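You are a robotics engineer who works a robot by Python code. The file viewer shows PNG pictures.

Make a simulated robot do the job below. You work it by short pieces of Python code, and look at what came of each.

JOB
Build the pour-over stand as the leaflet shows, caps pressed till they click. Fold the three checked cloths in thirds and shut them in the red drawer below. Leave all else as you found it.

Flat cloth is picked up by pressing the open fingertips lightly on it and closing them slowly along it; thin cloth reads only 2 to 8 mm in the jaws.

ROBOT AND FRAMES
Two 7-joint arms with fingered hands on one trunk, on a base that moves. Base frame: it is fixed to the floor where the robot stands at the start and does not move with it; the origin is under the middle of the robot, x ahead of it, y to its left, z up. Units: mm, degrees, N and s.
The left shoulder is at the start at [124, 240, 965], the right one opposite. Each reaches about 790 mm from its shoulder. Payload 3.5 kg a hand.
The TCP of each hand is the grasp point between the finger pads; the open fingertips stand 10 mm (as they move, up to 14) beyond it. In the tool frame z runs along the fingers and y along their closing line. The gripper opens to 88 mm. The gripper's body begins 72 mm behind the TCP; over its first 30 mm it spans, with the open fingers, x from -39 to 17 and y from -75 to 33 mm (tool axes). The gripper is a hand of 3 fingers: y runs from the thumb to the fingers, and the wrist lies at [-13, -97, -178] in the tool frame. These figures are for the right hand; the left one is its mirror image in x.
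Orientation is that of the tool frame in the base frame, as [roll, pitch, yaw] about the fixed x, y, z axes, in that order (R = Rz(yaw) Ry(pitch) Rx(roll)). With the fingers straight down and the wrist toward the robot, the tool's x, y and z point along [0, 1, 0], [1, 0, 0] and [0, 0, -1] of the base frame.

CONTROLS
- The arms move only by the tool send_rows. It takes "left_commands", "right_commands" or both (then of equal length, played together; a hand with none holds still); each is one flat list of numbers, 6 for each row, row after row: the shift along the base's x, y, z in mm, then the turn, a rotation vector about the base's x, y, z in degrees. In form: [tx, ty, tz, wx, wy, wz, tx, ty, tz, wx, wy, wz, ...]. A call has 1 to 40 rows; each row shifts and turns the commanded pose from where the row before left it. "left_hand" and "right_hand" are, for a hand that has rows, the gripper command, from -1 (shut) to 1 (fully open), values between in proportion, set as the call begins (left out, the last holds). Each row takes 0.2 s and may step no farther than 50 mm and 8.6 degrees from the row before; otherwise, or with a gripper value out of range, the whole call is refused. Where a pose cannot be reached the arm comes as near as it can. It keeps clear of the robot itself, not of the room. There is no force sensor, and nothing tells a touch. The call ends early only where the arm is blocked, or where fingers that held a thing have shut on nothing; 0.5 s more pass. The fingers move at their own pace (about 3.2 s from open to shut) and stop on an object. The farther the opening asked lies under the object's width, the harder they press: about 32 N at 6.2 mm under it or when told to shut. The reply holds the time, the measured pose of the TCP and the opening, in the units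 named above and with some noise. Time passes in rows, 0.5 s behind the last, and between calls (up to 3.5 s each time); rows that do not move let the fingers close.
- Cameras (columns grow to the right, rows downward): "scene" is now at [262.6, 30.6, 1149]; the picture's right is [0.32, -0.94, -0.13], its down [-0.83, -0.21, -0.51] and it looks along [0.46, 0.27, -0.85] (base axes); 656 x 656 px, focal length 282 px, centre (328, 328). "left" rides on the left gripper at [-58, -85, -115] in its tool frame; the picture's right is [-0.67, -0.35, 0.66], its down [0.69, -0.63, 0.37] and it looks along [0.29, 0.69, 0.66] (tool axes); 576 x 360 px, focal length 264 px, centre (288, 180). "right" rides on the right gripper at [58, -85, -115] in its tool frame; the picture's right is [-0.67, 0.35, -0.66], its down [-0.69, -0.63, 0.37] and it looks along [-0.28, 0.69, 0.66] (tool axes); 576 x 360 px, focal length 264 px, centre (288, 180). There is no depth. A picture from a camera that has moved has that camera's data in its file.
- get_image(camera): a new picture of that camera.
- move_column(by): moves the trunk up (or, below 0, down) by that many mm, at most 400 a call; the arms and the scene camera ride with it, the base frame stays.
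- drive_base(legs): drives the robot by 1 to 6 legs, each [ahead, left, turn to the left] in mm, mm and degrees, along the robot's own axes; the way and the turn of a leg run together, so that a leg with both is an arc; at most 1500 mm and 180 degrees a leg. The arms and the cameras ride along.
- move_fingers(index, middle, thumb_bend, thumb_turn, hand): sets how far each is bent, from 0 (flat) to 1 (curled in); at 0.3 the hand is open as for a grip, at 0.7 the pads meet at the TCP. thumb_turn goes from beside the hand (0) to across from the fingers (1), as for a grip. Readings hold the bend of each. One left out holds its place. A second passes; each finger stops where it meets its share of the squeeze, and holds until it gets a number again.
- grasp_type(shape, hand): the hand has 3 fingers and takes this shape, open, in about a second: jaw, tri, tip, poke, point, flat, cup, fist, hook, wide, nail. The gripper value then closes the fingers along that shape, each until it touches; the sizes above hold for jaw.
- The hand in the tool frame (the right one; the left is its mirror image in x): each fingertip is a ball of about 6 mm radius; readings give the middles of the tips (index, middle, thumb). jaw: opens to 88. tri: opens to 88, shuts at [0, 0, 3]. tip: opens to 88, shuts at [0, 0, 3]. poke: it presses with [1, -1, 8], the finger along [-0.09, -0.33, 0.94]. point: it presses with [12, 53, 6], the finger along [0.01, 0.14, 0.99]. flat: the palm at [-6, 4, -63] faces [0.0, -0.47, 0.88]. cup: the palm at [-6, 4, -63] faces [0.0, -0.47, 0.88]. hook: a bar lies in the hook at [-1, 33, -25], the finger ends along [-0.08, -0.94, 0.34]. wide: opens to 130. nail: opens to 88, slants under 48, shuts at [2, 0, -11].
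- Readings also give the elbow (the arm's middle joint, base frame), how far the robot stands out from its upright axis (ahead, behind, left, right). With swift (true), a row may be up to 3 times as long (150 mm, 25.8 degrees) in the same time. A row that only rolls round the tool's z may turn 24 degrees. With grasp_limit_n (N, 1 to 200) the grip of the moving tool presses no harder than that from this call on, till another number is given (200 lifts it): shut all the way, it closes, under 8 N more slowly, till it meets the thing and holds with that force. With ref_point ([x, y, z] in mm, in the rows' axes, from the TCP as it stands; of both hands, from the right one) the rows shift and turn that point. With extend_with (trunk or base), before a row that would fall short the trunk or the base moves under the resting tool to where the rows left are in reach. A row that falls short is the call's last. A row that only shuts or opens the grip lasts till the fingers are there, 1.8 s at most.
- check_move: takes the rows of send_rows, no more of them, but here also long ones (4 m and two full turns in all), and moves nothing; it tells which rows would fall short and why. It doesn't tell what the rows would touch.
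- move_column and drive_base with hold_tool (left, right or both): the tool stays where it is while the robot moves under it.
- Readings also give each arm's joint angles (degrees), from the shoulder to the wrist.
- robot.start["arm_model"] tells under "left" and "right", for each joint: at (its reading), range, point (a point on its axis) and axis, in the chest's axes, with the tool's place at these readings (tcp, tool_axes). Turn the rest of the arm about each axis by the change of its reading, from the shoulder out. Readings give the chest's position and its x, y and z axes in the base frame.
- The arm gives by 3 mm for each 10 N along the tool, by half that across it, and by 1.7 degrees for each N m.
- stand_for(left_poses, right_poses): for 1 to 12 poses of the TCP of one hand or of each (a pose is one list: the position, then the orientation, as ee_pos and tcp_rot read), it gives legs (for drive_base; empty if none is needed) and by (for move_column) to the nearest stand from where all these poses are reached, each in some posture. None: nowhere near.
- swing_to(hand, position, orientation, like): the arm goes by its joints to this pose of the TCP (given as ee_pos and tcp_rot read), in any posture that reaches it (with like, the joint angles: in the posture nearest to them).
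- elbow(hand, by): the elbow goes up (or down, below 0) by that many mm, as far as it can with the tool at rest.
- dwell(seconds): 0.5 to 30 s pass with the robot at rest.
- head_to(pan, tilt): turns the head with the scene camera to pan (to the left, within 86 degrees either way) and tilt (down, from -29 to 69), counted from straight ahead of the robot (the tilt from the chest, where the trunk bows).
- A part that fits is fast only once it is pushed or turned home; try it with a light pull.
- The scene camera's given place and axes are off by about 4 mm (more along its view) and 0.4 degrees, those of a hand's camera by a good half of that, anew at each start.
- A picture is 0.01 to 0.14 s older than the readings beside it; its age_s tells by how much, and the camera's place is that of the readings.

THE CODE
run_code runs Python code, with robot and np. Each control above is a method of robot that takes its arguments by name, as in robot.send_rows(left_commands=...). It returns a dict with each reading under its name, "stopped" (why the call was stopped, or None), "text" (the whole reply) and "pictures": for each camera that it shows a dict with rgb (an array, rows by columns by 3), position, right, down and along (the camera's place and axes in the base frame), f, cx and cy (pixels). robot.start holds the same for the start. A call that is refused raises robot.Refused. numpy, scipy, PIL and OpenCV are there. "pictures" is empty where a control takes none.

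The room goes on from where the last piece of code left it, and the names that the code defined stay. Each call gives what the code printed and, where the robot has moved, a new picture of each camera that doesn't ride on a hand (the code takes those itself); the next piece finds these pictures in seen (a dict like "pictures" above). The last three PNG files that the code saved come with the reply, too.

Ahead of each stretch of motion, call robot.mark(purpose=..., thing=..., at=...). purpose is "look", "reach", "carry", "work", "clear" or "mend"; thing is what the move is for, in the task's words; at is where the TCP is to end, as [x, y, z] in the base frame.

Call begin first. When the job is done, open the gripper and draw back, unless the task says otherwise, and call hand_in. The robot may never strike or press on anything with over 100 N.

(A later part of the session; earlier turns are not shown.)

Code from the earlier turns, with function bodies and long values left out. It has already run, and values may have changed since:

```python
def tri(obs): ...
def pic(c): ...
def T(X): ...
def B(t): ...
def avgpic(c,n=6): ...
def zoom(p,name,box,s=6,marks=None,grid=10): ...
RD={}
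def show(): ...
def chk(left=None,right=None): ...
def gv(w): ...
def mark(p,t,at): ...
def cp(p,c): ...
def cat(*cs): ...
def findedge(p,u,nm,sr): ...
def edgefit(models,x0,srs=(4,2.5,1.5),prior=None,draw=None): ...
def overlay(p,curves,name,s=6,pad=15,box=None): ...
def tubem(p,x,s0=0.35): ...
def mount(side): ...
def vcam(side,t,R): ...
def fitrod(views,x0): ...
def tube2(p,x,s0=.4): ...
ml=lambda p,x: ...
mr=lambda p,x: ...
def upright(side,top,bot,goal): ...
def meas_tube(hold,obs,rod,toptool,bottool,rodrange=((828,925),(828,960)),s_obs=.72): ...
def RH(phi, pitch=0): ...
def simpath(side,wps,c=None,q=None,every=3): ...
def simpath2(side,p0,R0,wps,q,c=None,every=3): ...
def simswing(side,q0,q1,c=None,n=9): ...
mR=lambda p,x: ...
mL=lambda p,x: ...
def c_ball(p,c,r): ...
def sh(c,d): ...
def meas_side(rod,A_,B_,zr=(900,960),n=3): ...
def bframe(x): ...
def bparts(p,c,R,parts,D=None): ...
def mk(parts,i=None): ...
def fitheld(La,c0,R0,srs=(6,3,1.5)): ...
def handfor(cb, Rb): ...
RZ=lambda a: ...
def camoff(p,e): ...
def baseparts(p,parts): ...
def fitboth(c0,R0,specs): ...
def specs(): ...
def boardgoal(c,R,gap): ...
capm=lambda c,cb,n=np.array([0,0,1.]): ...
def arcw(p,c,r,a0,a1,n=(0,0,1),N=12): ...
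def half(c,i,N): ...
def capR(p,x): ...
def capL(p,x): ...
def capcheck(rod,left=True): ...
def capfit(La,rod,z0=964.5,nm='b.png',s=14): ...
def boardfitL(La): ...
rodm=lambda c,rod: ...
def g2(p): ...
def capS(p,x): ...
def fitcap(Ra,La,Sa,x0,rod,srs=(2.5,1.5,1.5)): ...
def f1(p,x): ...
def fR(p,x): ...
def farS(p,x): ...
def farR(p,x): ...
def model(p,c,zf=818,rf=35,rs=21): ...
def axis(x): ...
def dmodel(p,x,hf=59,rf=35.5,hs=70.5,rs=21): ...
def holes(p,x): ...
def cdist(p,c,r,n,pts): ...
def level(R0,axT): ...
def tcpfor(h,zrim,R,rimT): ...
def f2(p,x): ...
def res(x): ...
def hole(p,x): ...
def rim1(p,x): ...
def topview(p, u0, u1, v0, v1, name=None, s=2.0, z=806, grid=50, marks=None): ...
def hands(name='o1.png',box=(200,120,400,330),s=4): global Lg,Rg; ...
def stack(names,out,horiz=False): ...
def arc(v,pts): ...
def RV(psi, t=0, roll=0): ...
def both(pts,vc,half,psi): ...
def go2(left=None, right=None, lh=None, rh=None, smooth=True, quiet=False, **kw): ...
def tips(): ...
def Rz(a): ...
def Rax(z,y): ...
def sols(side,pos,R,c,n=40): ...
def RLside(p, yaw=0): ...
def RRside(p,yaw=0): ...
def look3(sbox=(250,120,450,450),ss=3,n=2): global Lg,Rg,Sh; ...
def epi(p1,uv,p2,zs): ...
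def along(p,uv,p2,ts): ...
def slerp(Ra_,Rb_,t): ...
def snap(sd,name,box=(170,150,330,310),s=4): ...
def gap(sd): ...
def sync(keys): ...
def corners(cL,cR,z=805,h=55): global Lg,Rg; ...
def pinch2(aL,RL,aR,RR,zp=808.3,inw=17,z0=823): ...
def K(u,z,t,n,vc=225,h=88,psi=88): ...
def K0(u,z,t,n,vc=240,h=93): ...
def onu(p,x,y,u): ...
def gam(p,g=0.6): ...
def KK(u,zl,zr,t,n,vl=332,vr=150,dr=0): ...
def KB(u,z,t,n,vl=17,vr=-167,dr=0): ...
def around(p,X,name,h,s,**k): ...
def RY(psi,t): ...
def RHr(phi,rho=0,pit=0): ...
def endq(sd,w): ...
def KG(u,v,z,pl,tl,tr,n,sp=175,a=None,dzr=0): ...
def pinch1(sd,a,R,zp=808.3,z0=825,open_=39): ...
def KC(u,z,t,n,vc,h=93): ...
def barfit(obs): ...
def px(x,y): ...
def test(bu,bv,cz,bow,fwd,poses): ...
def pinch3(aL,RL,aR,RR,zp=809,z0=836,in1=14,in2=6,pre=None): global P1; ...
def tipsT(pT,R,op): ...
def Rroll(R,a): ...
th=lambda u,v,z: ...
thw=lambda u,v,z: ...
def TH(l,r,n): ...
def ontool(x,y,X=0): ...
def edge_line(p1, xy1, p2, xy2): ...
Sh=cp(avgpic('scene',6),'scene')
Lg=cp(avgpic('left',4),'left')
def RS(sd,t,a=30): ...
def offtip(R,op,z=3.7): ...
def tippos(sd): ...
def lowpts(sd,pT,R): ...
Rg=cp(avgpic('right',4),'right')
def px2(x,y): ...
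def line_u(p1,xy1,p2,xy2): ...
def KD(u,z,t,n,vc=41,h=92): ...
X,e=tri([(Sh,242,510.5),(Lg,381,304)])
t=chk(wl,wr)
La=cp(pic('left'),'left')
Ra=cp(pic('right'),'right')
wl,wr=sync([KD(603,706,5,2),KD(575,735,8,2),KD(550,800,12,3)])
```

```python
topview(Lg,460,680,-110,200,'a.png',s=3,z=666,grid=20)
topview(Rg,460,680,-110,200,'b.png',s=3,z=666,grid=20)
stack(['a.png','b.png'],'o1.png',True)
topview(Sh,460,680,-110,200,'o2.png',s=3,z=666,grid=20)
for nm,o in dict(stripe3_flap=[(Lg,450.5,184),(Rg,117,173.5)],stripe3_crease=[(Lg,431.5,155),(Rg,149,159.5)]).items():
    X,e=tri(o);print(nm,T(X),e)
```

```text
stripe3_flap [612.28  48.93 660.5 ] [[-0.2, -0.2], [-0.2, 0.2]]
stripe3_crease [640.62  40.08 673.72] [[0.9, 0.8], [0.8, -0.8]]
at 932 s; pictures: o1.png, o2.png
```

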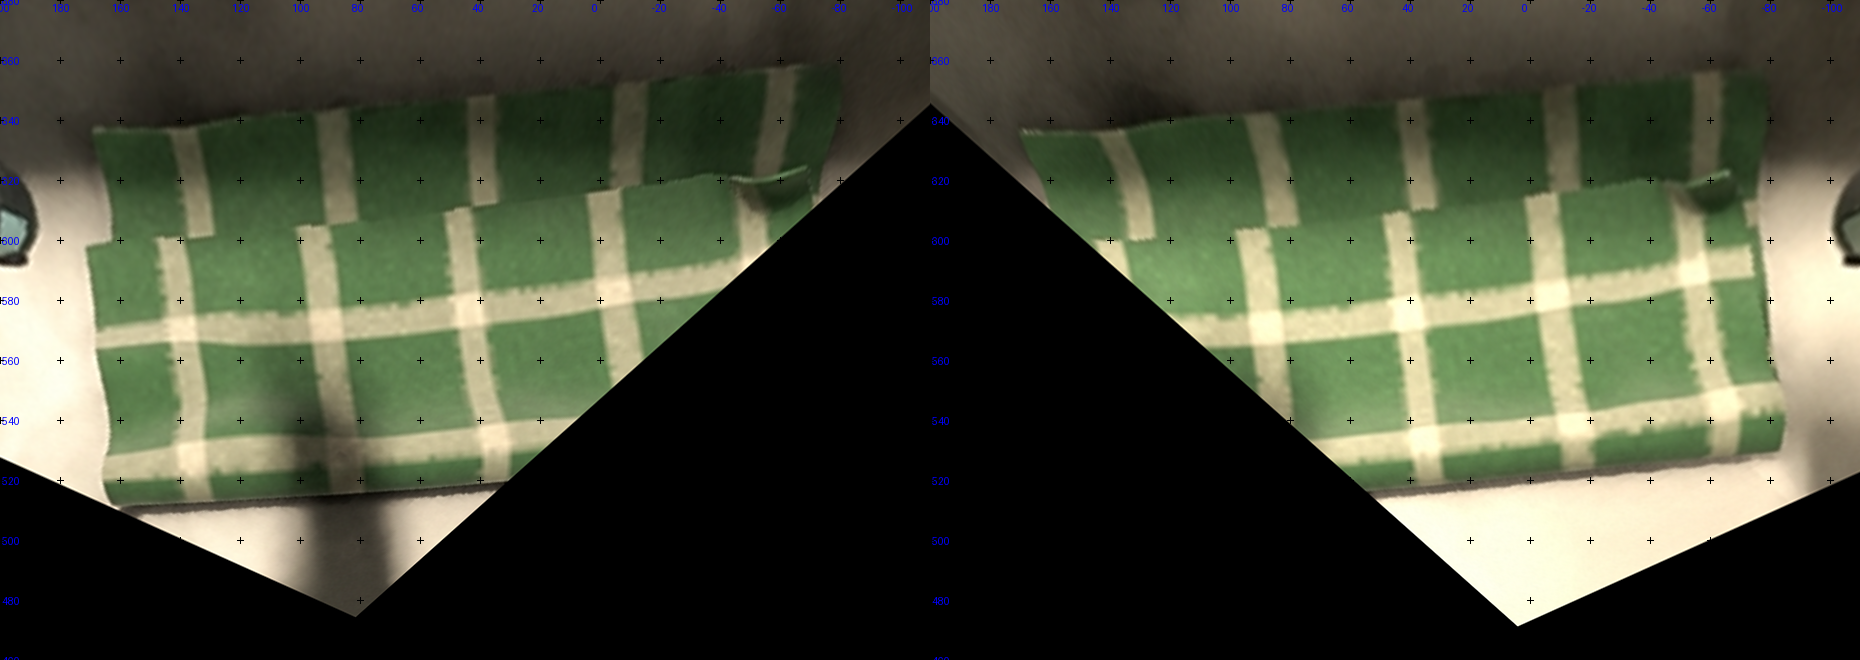

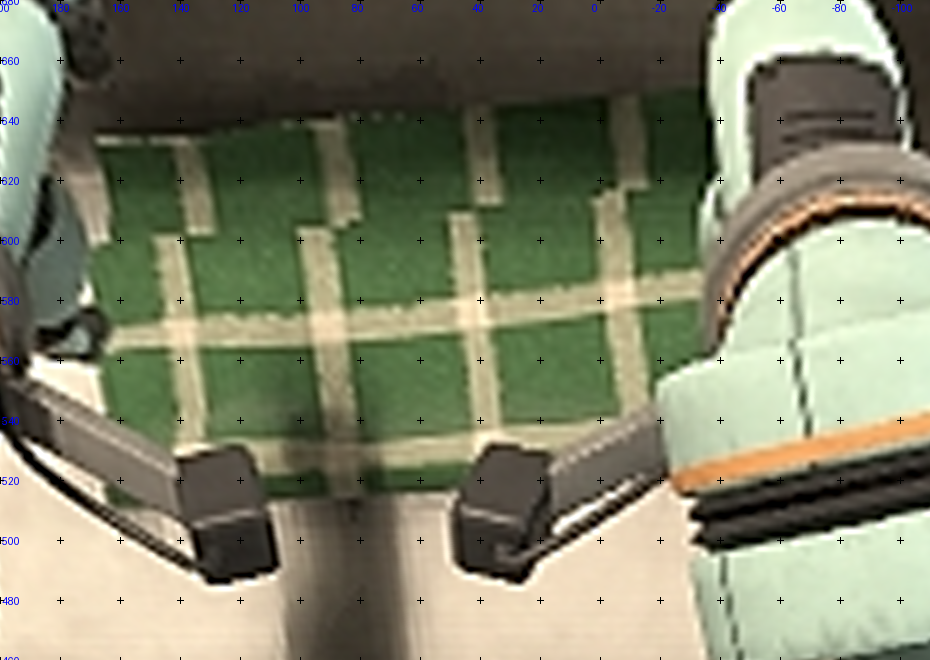

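```python
R2=RV(0,2)
mark('work','green checked cloth',B([606,43,671]))
def KK(ul,ur,z,t,n,vl=135,vr=-48): return ([ul,vl,z],RV(0,t),[ur,vr,z],RV(0,t),n)
wl,wr=sync([KK(570,575,735,8,3),KK(597,605,698,4,3),KK(604,620,686,2,2),KK(604,620,674,2,3)])
t=chk(wl,wr)
if 'every row' in t:
    go2(wl,wr,lh=gv(38),rh=gv(38),grasp_limit_n=12);print(tippos('left'),tippos('right'))
    look3(sbox=(150,380,480,600),ss=4)
    topview(gam(Lg,.7),460,680,-110,200,'a.png',s=3,z=663,grid=20)
    topview(gam(Rg,.7),460,680,-110,200,'b.png',s=3,z=663,grid=20)
    stack(['a.png','b.png'],'o3.png',True)
```

```text
11 every row is in reach
left fingertips at the last pose, as now bent (base frame): [[591.0, 270.0, 672.0], [587.0, 284.0, 672.0], [524.0, 260.0, 670.0]]
right fingertips at the last pose, as now bent (base frame): [[645.0, 106.0, 672.0], [648.0, 92.0, 672.0], [581.0, 86.0, 671.0]]
left T [603.37 136.19 674.  ] rpy [177.8   0.1 103.2] grip 37.3 q [ 33.  38. -54.  97.  26. -73.  87.] elbow [322. 368. 913.]
right T [619.15 -47.06 674.3 ] rpy [177.9   0.  103. ] grip 38.4 q [ 45.  19. -62.  82.  26. -81.  97.] elbow [ 374. -305.  908.]
t 935.0 base [112.3  -23.05] 12.8 chest [134.5, 10.7, 1139.3]
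[array([628.8, 131.9, 671.1]), array([628.6, 145.4, 671.7]), array([576.6, 136.4, 671. ])] [array([644.5, -42.5, 671.3]), array([644.6, -56.7, 672.4]), array([593.5, -47.2, 671.2])]
at 935 s; pictures: scene, o1.png, o2.png, o3.png
```

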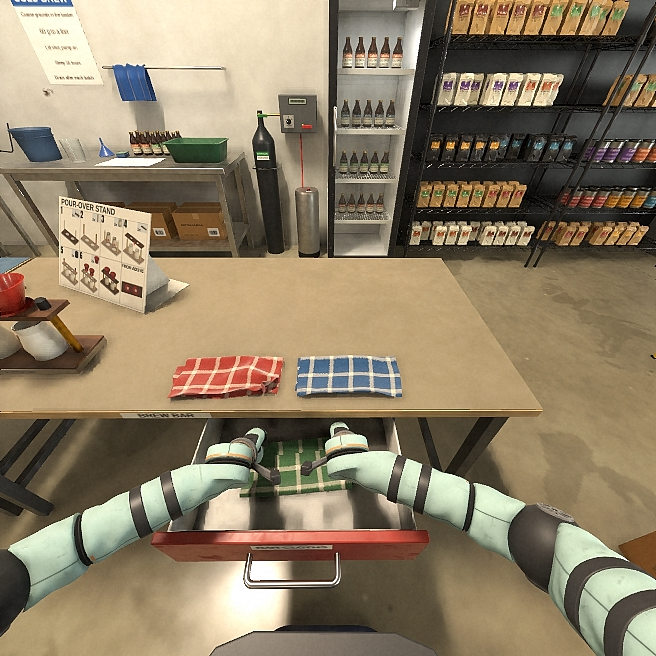

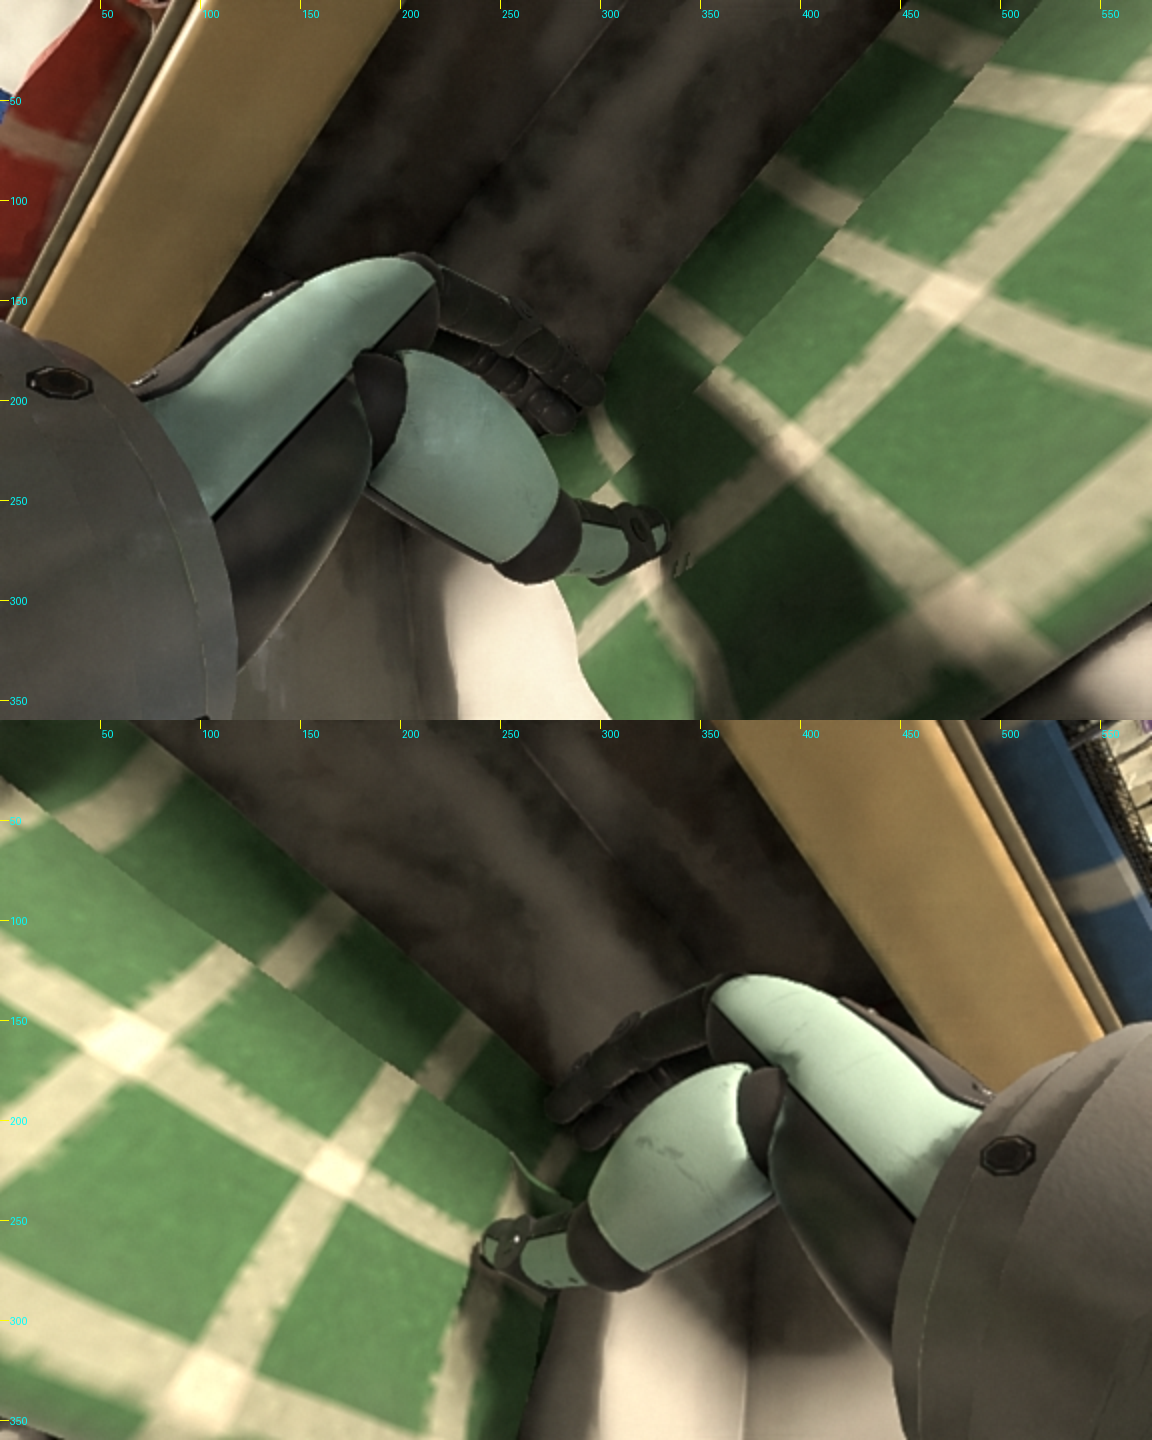

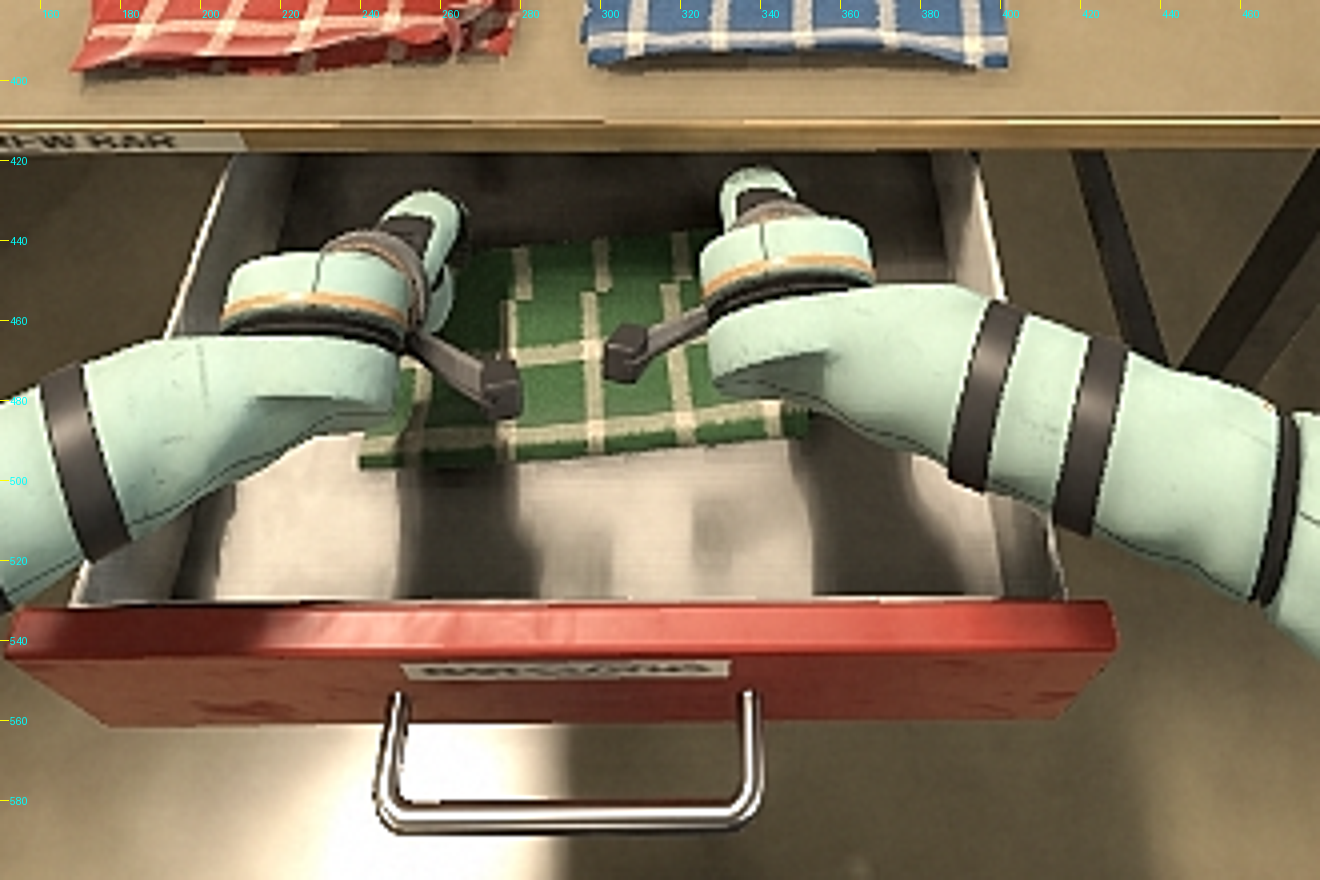

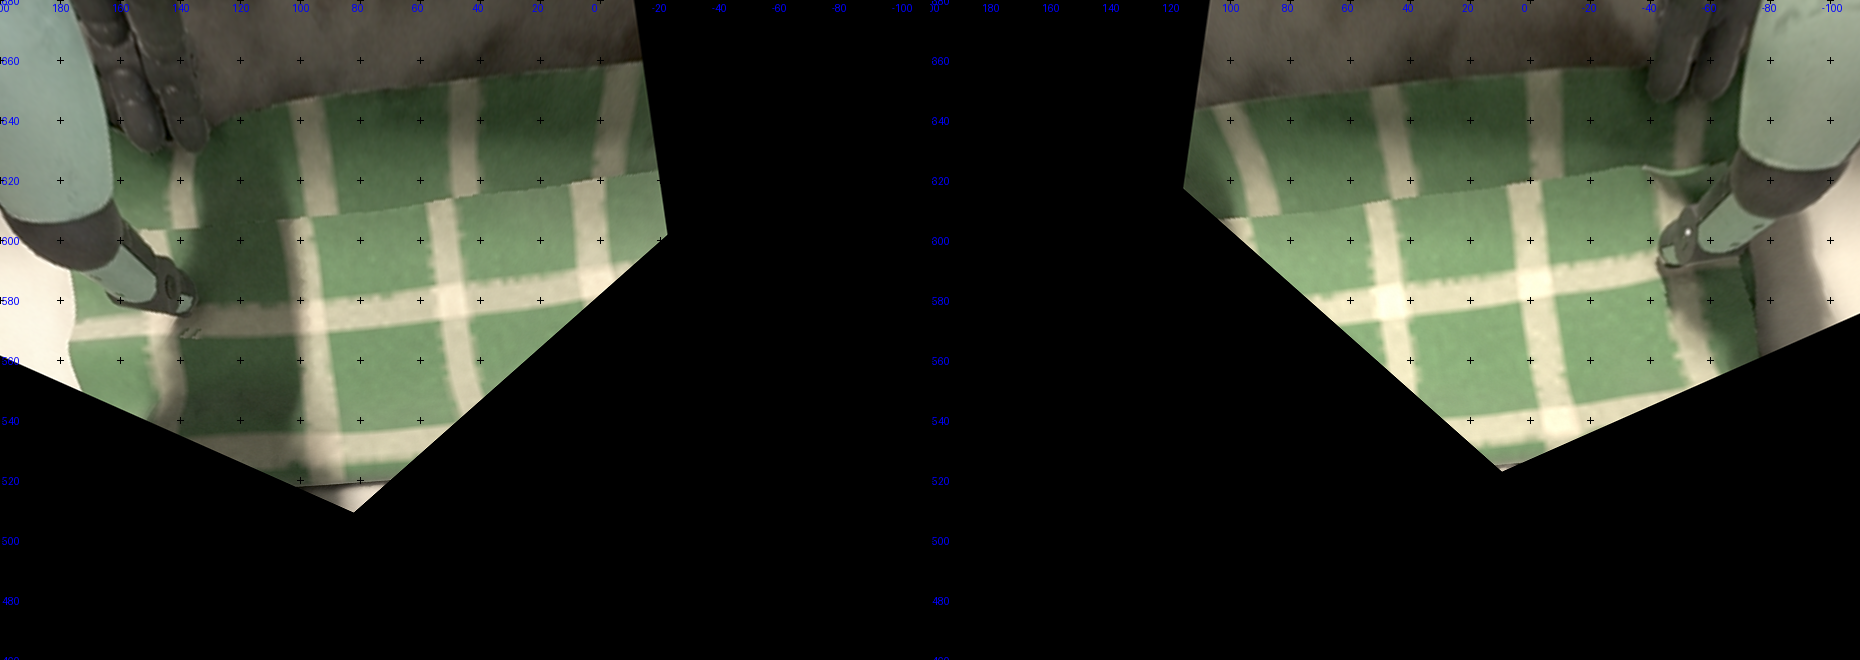

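```python
wl,wr=sync([KK(600,616,667.5,2,3)])
go2(wl,wr);print(tippos('left'),tippos('right'))
Lg=cp(avgpic('left',2),'left');Rg=cp(avgpic('right',2),'right')
zoom(gam(Lg,.6),'a.png',(230,130,430,330),4,grid=20);zoom(gam(Rg,.6),'b.png',(150,130,350,330),4,grid=20);stack(['a.png','b.png'],'o3.png',True)
```

```text
left T [598.95 136.6  669.3 ] rpy [177.9   0.1 103.2] grip 37.5 q [ 33.  38. -55.  97.  25. -72.  88.] elbow [321. 369. 914.]
right T [614.97 -46.91 668.8 ] rpy [177.9   0.  103. ] grip 38.2 q [ 44.  19. -63.  82.  25. -80.  97.] elbow [ 372. -304.  905.]
t 936.4 base [112.3  -23.05] 12.8 chest [133.4, 10.4, 1139.6]
[array([624.4, 132.3, 666.3]), array([624.1, 145.8, 667. ]), array([573.7, 137. , 665.9])] [array([640.3, -42.3, 665.8]), array([640.4, -56.5, 666.9]), array([590.2, -46.5, 666. ])]
at 936 s; pictures: scene, o3.png
```

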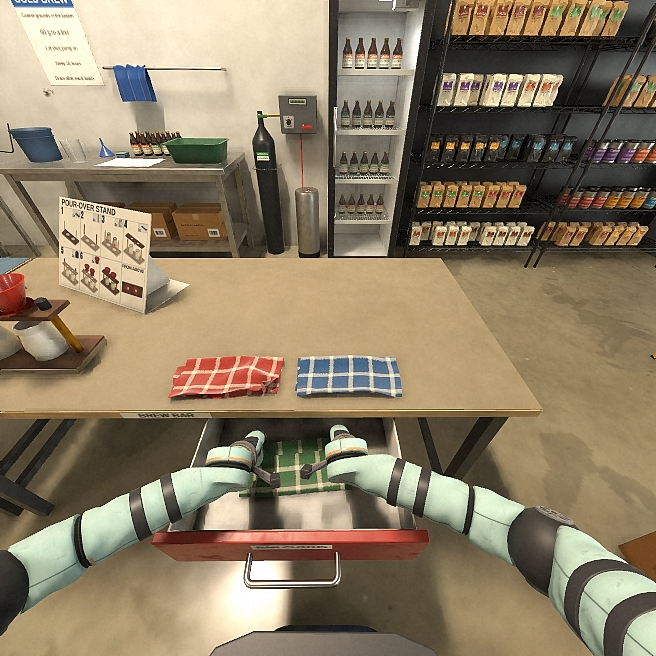

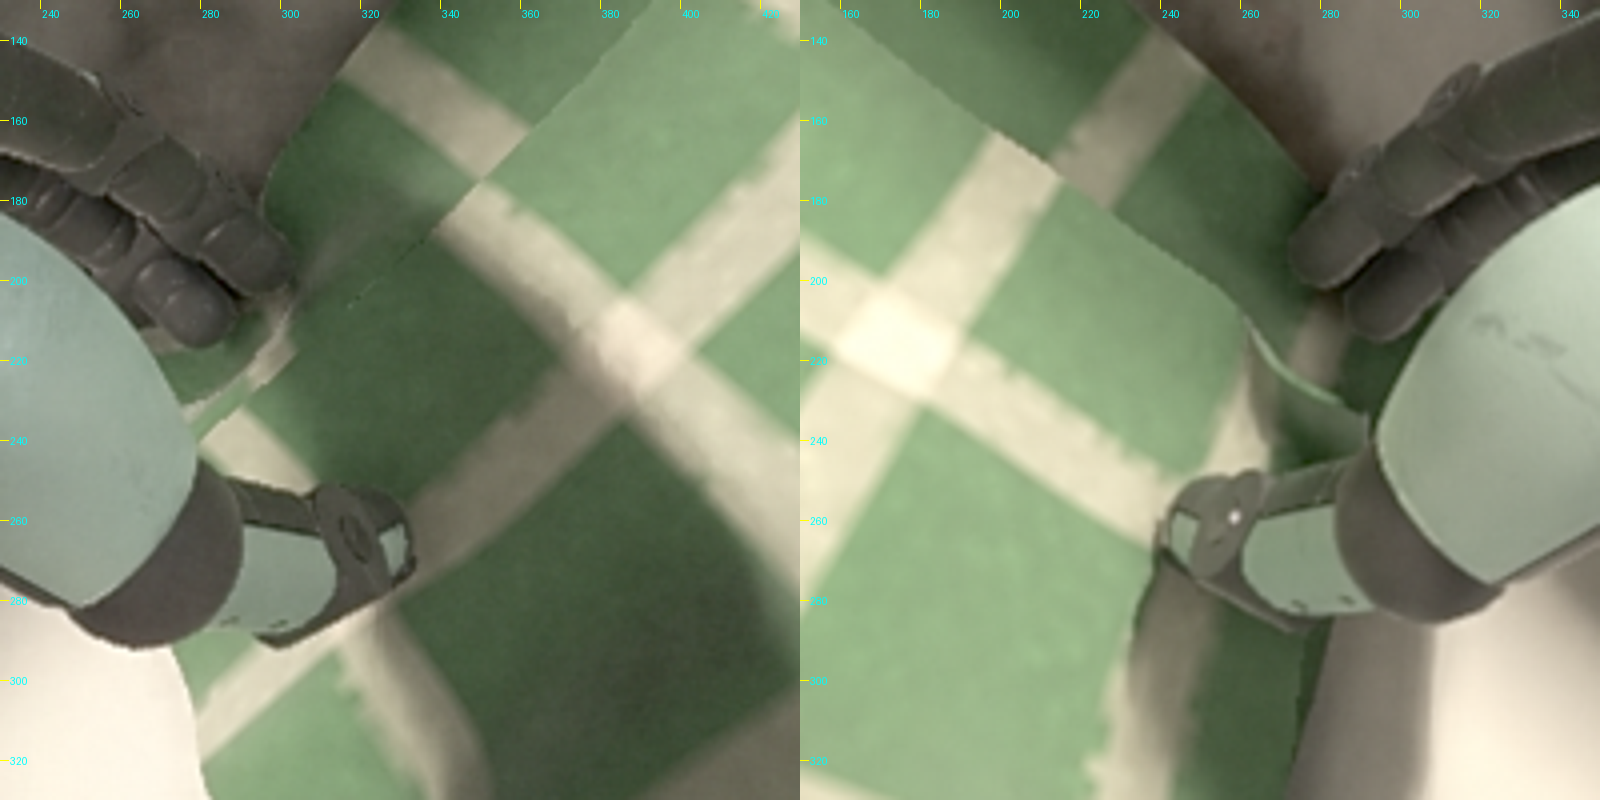

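```python
wl,wr=sync([KK(594,594,668,2,4)])
go2(wl,wr,quiet=True)
wl,wr=sync([KK(603,603,668,2,4)])
go2(wl,wr,lh=gv(20),rh=gv(20),smooth=False,quiet=True,grasp_limit_n=12);print(tippos('left'),tippos('right'))
Lg=cp(avgpic('left',2),'left');Rg=cp(avgpic('right',2),'right')
zoom(gam(Lg,.6),'a.png',(230,130,430,330),4,grid=20);zoom(gam(Rg,.6),'b.png',(150,130,350,330),4,grid=20);stack(['a.png','b.png'],'o3.png',True)
topview(gam(Lg,.7),460,680,-110,200,'a.png',s=3,z=662,grid=20)
topview(gam(Rg,.7),460,680,-110,200,'b.png',s=3,z=662,grid=20)
stack(['a.png','b.png'],'o2.png',True)
```

```text
[array([608.7, 131.6, 667.6]), array([613.3, 145.4, 666.6]), array([595.6, 136. , 667.4])] [array([611.4, -42. , 667.7]), array([614.7, -56. , 667.2]), array([599.1, -46.5, 669.7])]
at 940 s; pictures: scene, o3.png, o2.png
```

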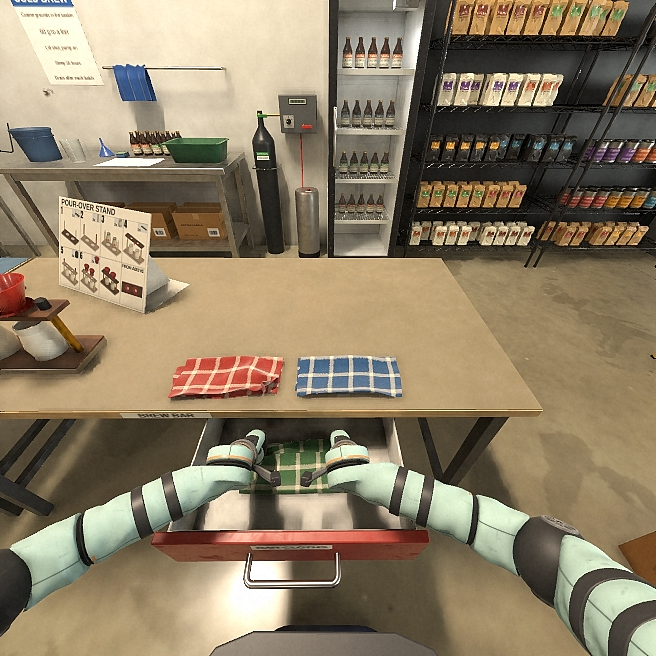

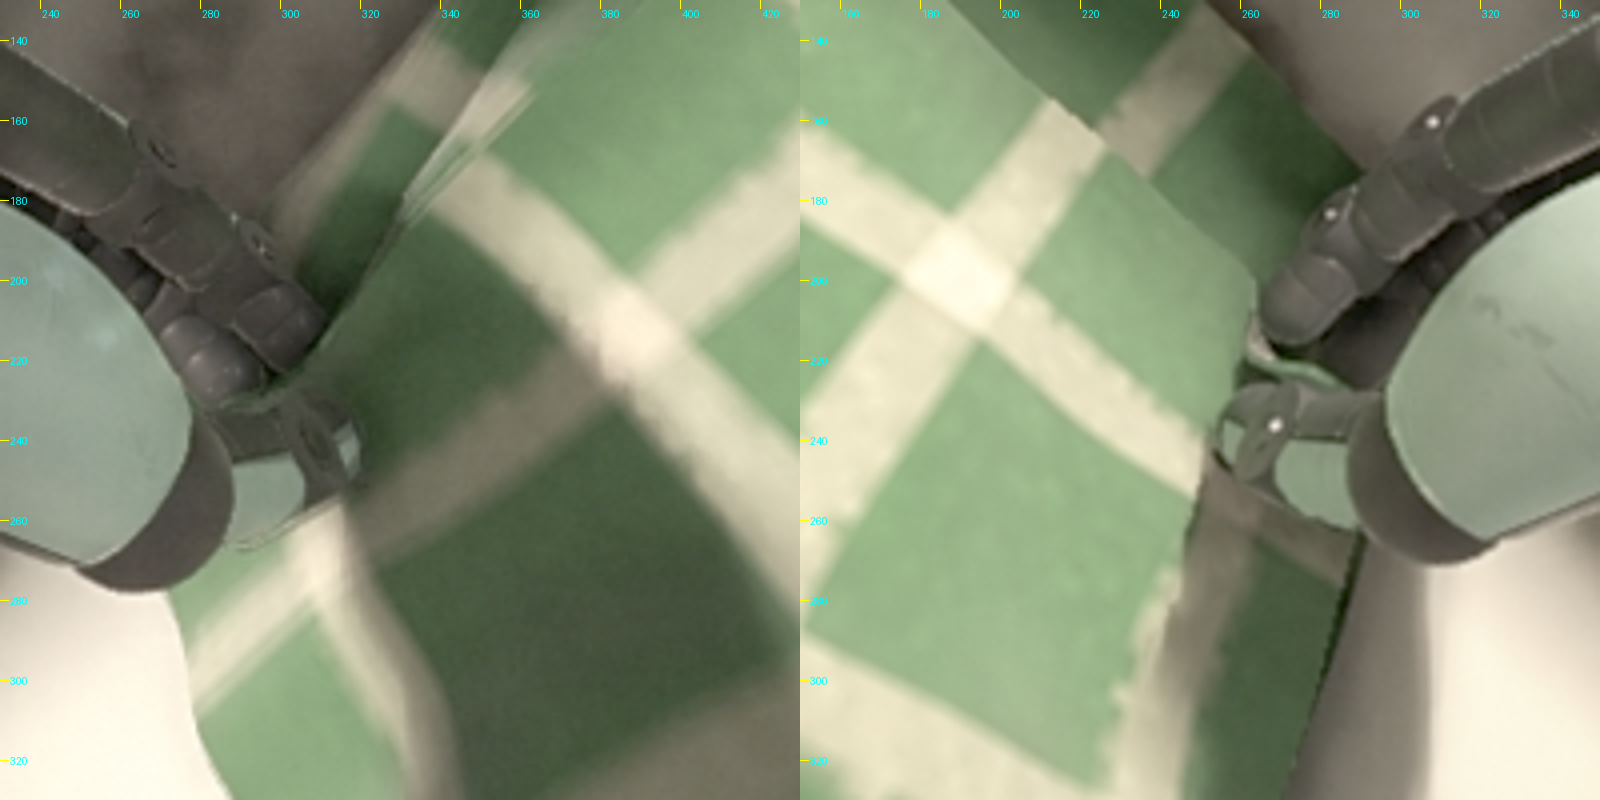

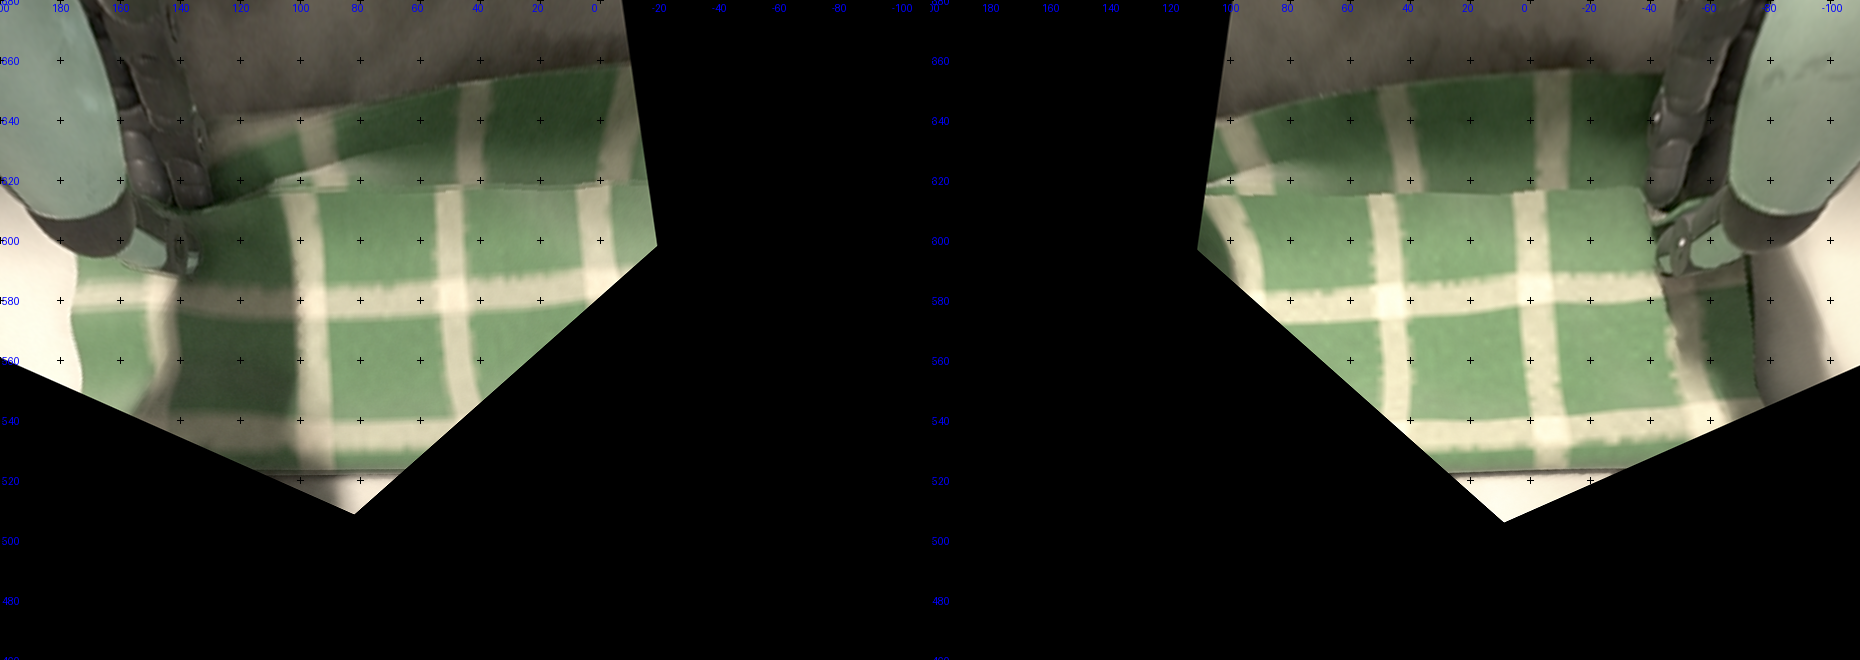

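```python
print(RD['left_grip_width'],RD['right_grip_width']);tips()
Lg=cp(avgpic('left',6),'left');Rg=cp(avgpic('right',6),'right')
zoom(gam(Lg,.5),'a.png',(260,150,380,280),7,grid=20);zoom(gam(Rg,.5),'b.png',(200,150,320,280),7,grid=20);stack(['a.png','b.png'],'o3.png',True)
```

```text
15.9 16.8
left gap 15.4 [[-4.7, 6.1, 1.0], [9.1, 10.7, 2.2], [-0.3, -7.0, 0.7]]
right gap 13.8 [[5.6, 9.1, 0.9], [-8.4, 12.4, 1.6], [1.0, -3.1, -1.5]]
at 940 s; pictures: o3.png
```

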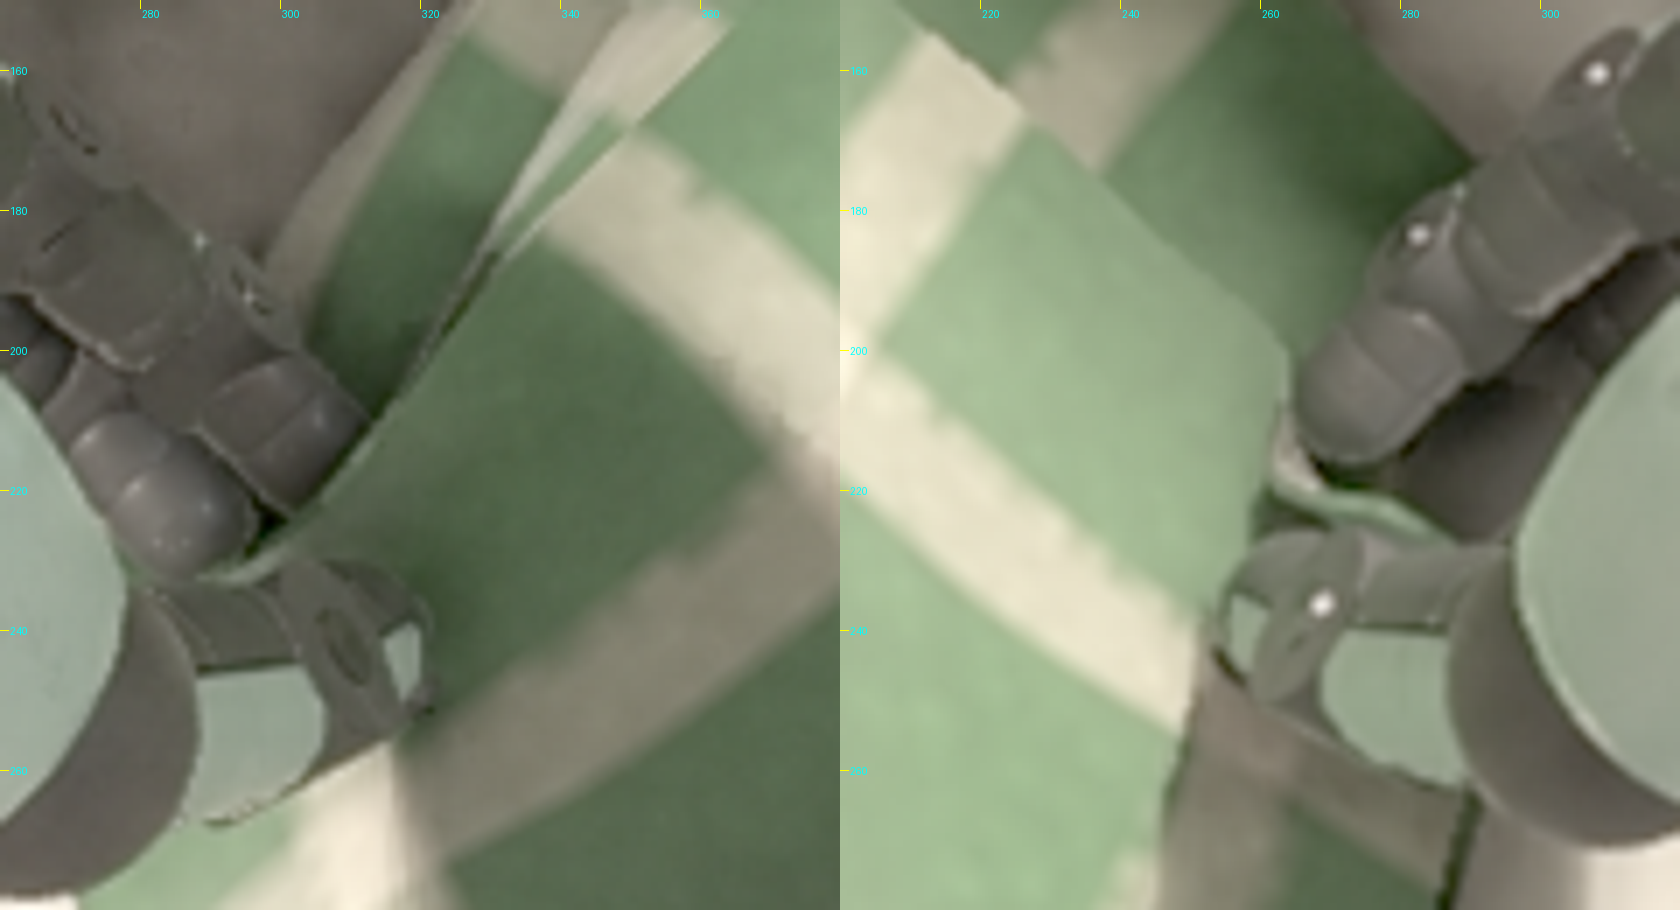

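```python
go2(left=[('wait',3)],right=[('wait',3)],lh=-1,rh=-1,grasp_limit_n=7,smooth=False,quiet=True);tips()
wl,wr=sync([KK(605,605,676,2,2),KK(621,623,676,2,4)])
r=go2(wl,wr,quiet=True);tips()
Lg=cp(avgpic('left',3),'left');Rg=cp(avgpic('right',3),'right')
zoom(gam(Lg,.6),'a.png',(230,130,430,330),4,grid=20);zoom(gam(Rg,.6),'b.png',(150,130,350,330),4,grid=20);stack(['a.png','b.png'],'o3.png',True)
topview(gam(Lg,.7),460,680,-110,200,'a.png',s=3,z=662,grid=20)
topview(gam(Rg,.7),460,680,-110,200,'b.png',s=3,z=662,grid=20)
stack(['a.png','b.png'],'o2.png',True)
```

```text
left gap 13.7 [[-5.2, 5.1, 1.8], [9.1, 7.5, 2.7], [-0.5, -7.4, 1.5]]
right gap 13.0 [[5.3, 7.6, 1.4], [-9.1, 9.1, 2.8], [0.5, -4.6, 1.0]]
left gap 15.1 [[-5.1, 4.4, 3.2], [9.7, 8.0, 1.2], [0.0, -8.9, 1.4]]
right gap 11.6 [[5.1, 7.0, 2.9], [-9.6, 7.1, 3.0], [0.5, -4.6, 1.0]]
at 943 s; pictures: scene, o3.png, o2.png
```

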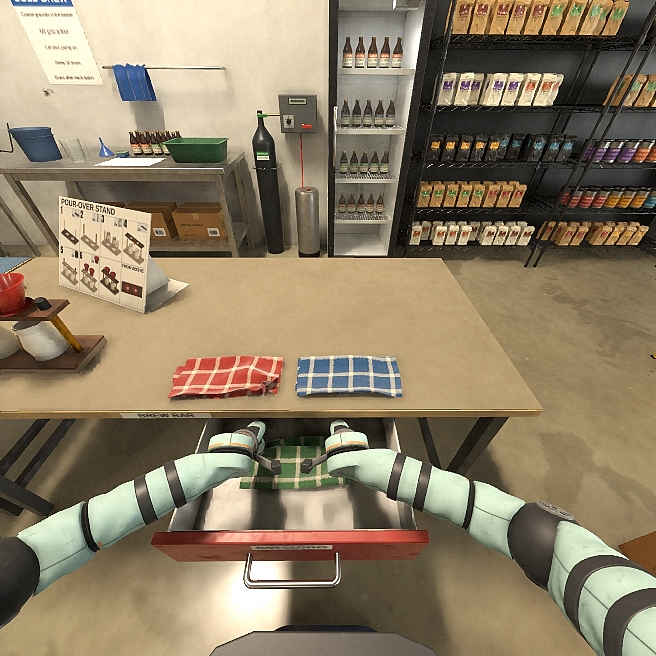

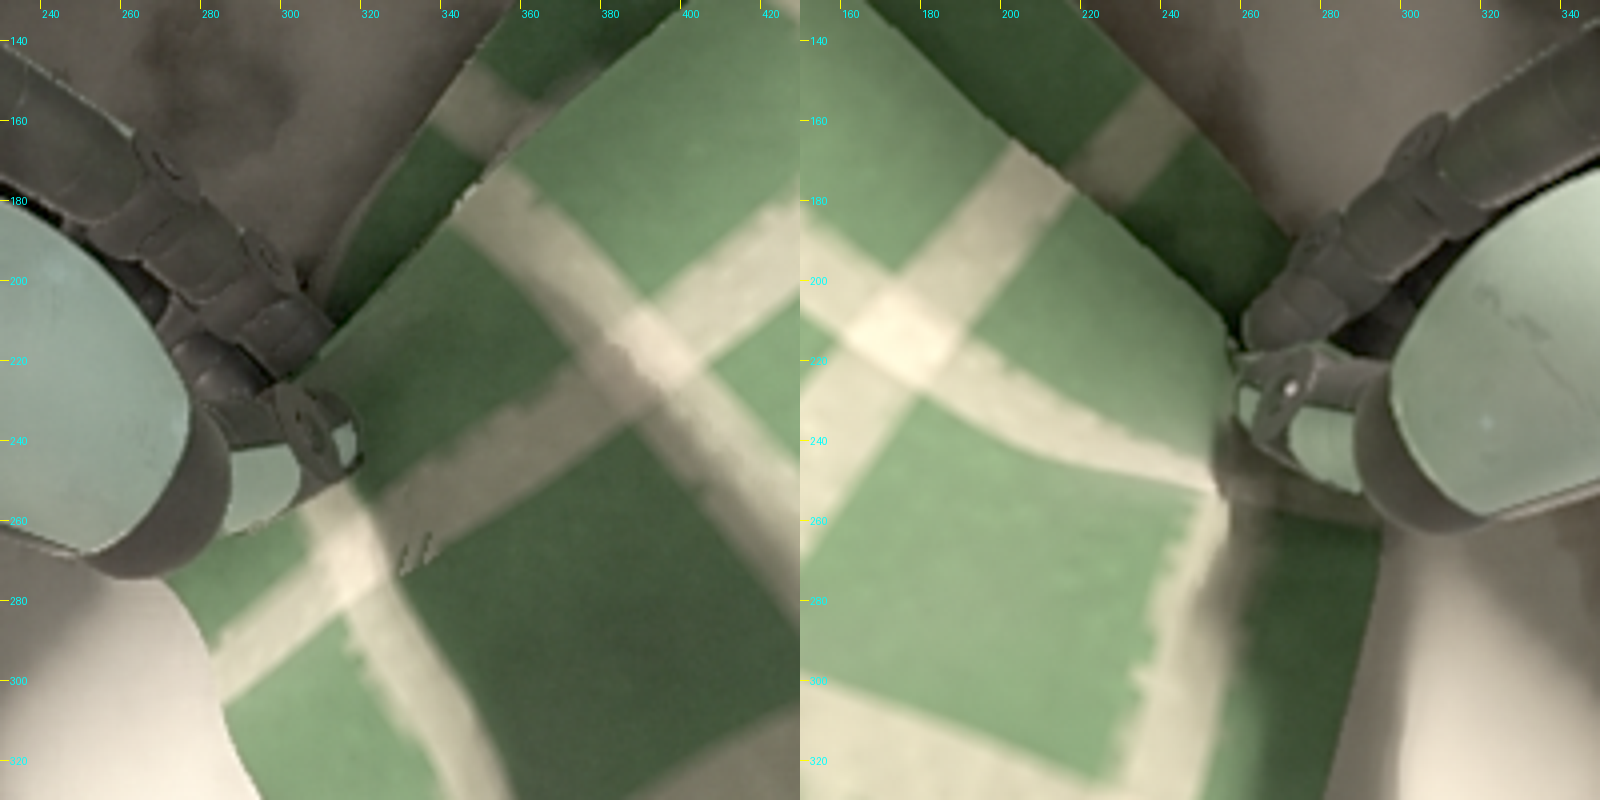

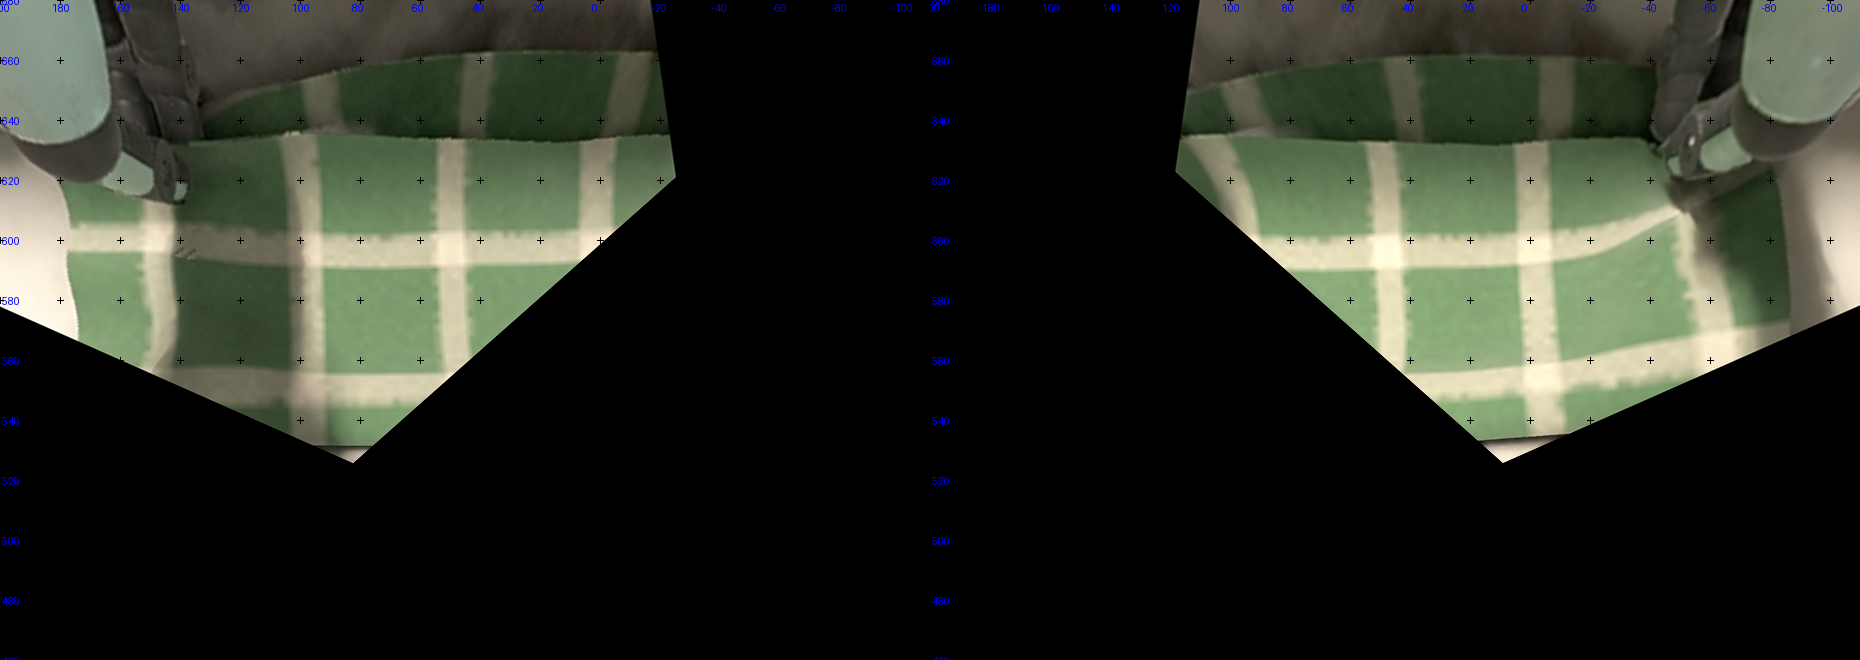

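```python
wl,wr=sync([KK(626,630,677,2,2)])
go2(wl,wr,quiet=True)
mark('clear','green checked cloth',B([560,43,830]))
wl,wr=sync([KK(626,630,678,2,3),KK(626,630,684,2,3)])
go2(wl,wr,lh=gv(34),rh=gv(34),grasp_limit_n=12,smooth=False,quiet=True);tips()
wl,wr=sync([KK(622,624,697,4,2),KK(580,580,725,8,3),KK(560,560,830,14,4)])
go2(wl,wr,lh=gv(56),rh=gv(56))
look3(sbox=(150,330,480,550),ss=4)
topview(gam(Lg,.7),460,700,-110,200,'a.png',s=3,z=664,grid=20)
topview(gam(Rg,.7),460,700,-110,200,'b.png',s=3,z=664,grid=20)
stack(['a.png','b.png'],'o3.png',True)
```

```text
left gap 45.3 [[-5.4, 22.9, 2.2], [9.5, 22.3, 2.3], [-0.8, -22.7, 3.1]]
right gap 46.7 [[5.1, 23.6, 3.5], [-9.2, 22.8, 3.2], [-0.4, -23.5, 2.5]]
left T [559.48 136.44 830.4 ] rpy [165.9   0.2 103.1] grip 55.2 q [  28.   44.  -44.  132.   30. -100.   96.] elbow [297. 403. 927.]
right T [558.94 -47.21 829.9 ] rpy [166.2   0.  103.3] grip 55.0 q [  37.   20.  -54.  119.   28. -117.  103.] elbow [ 341. -321.  888.]
t 948.0 base [112.3  -23.05] 12.8 chest [133.7, 10.5, 1139.9]
at 948 s; pictures: scene, o1.png, o2.png, o3.png
```

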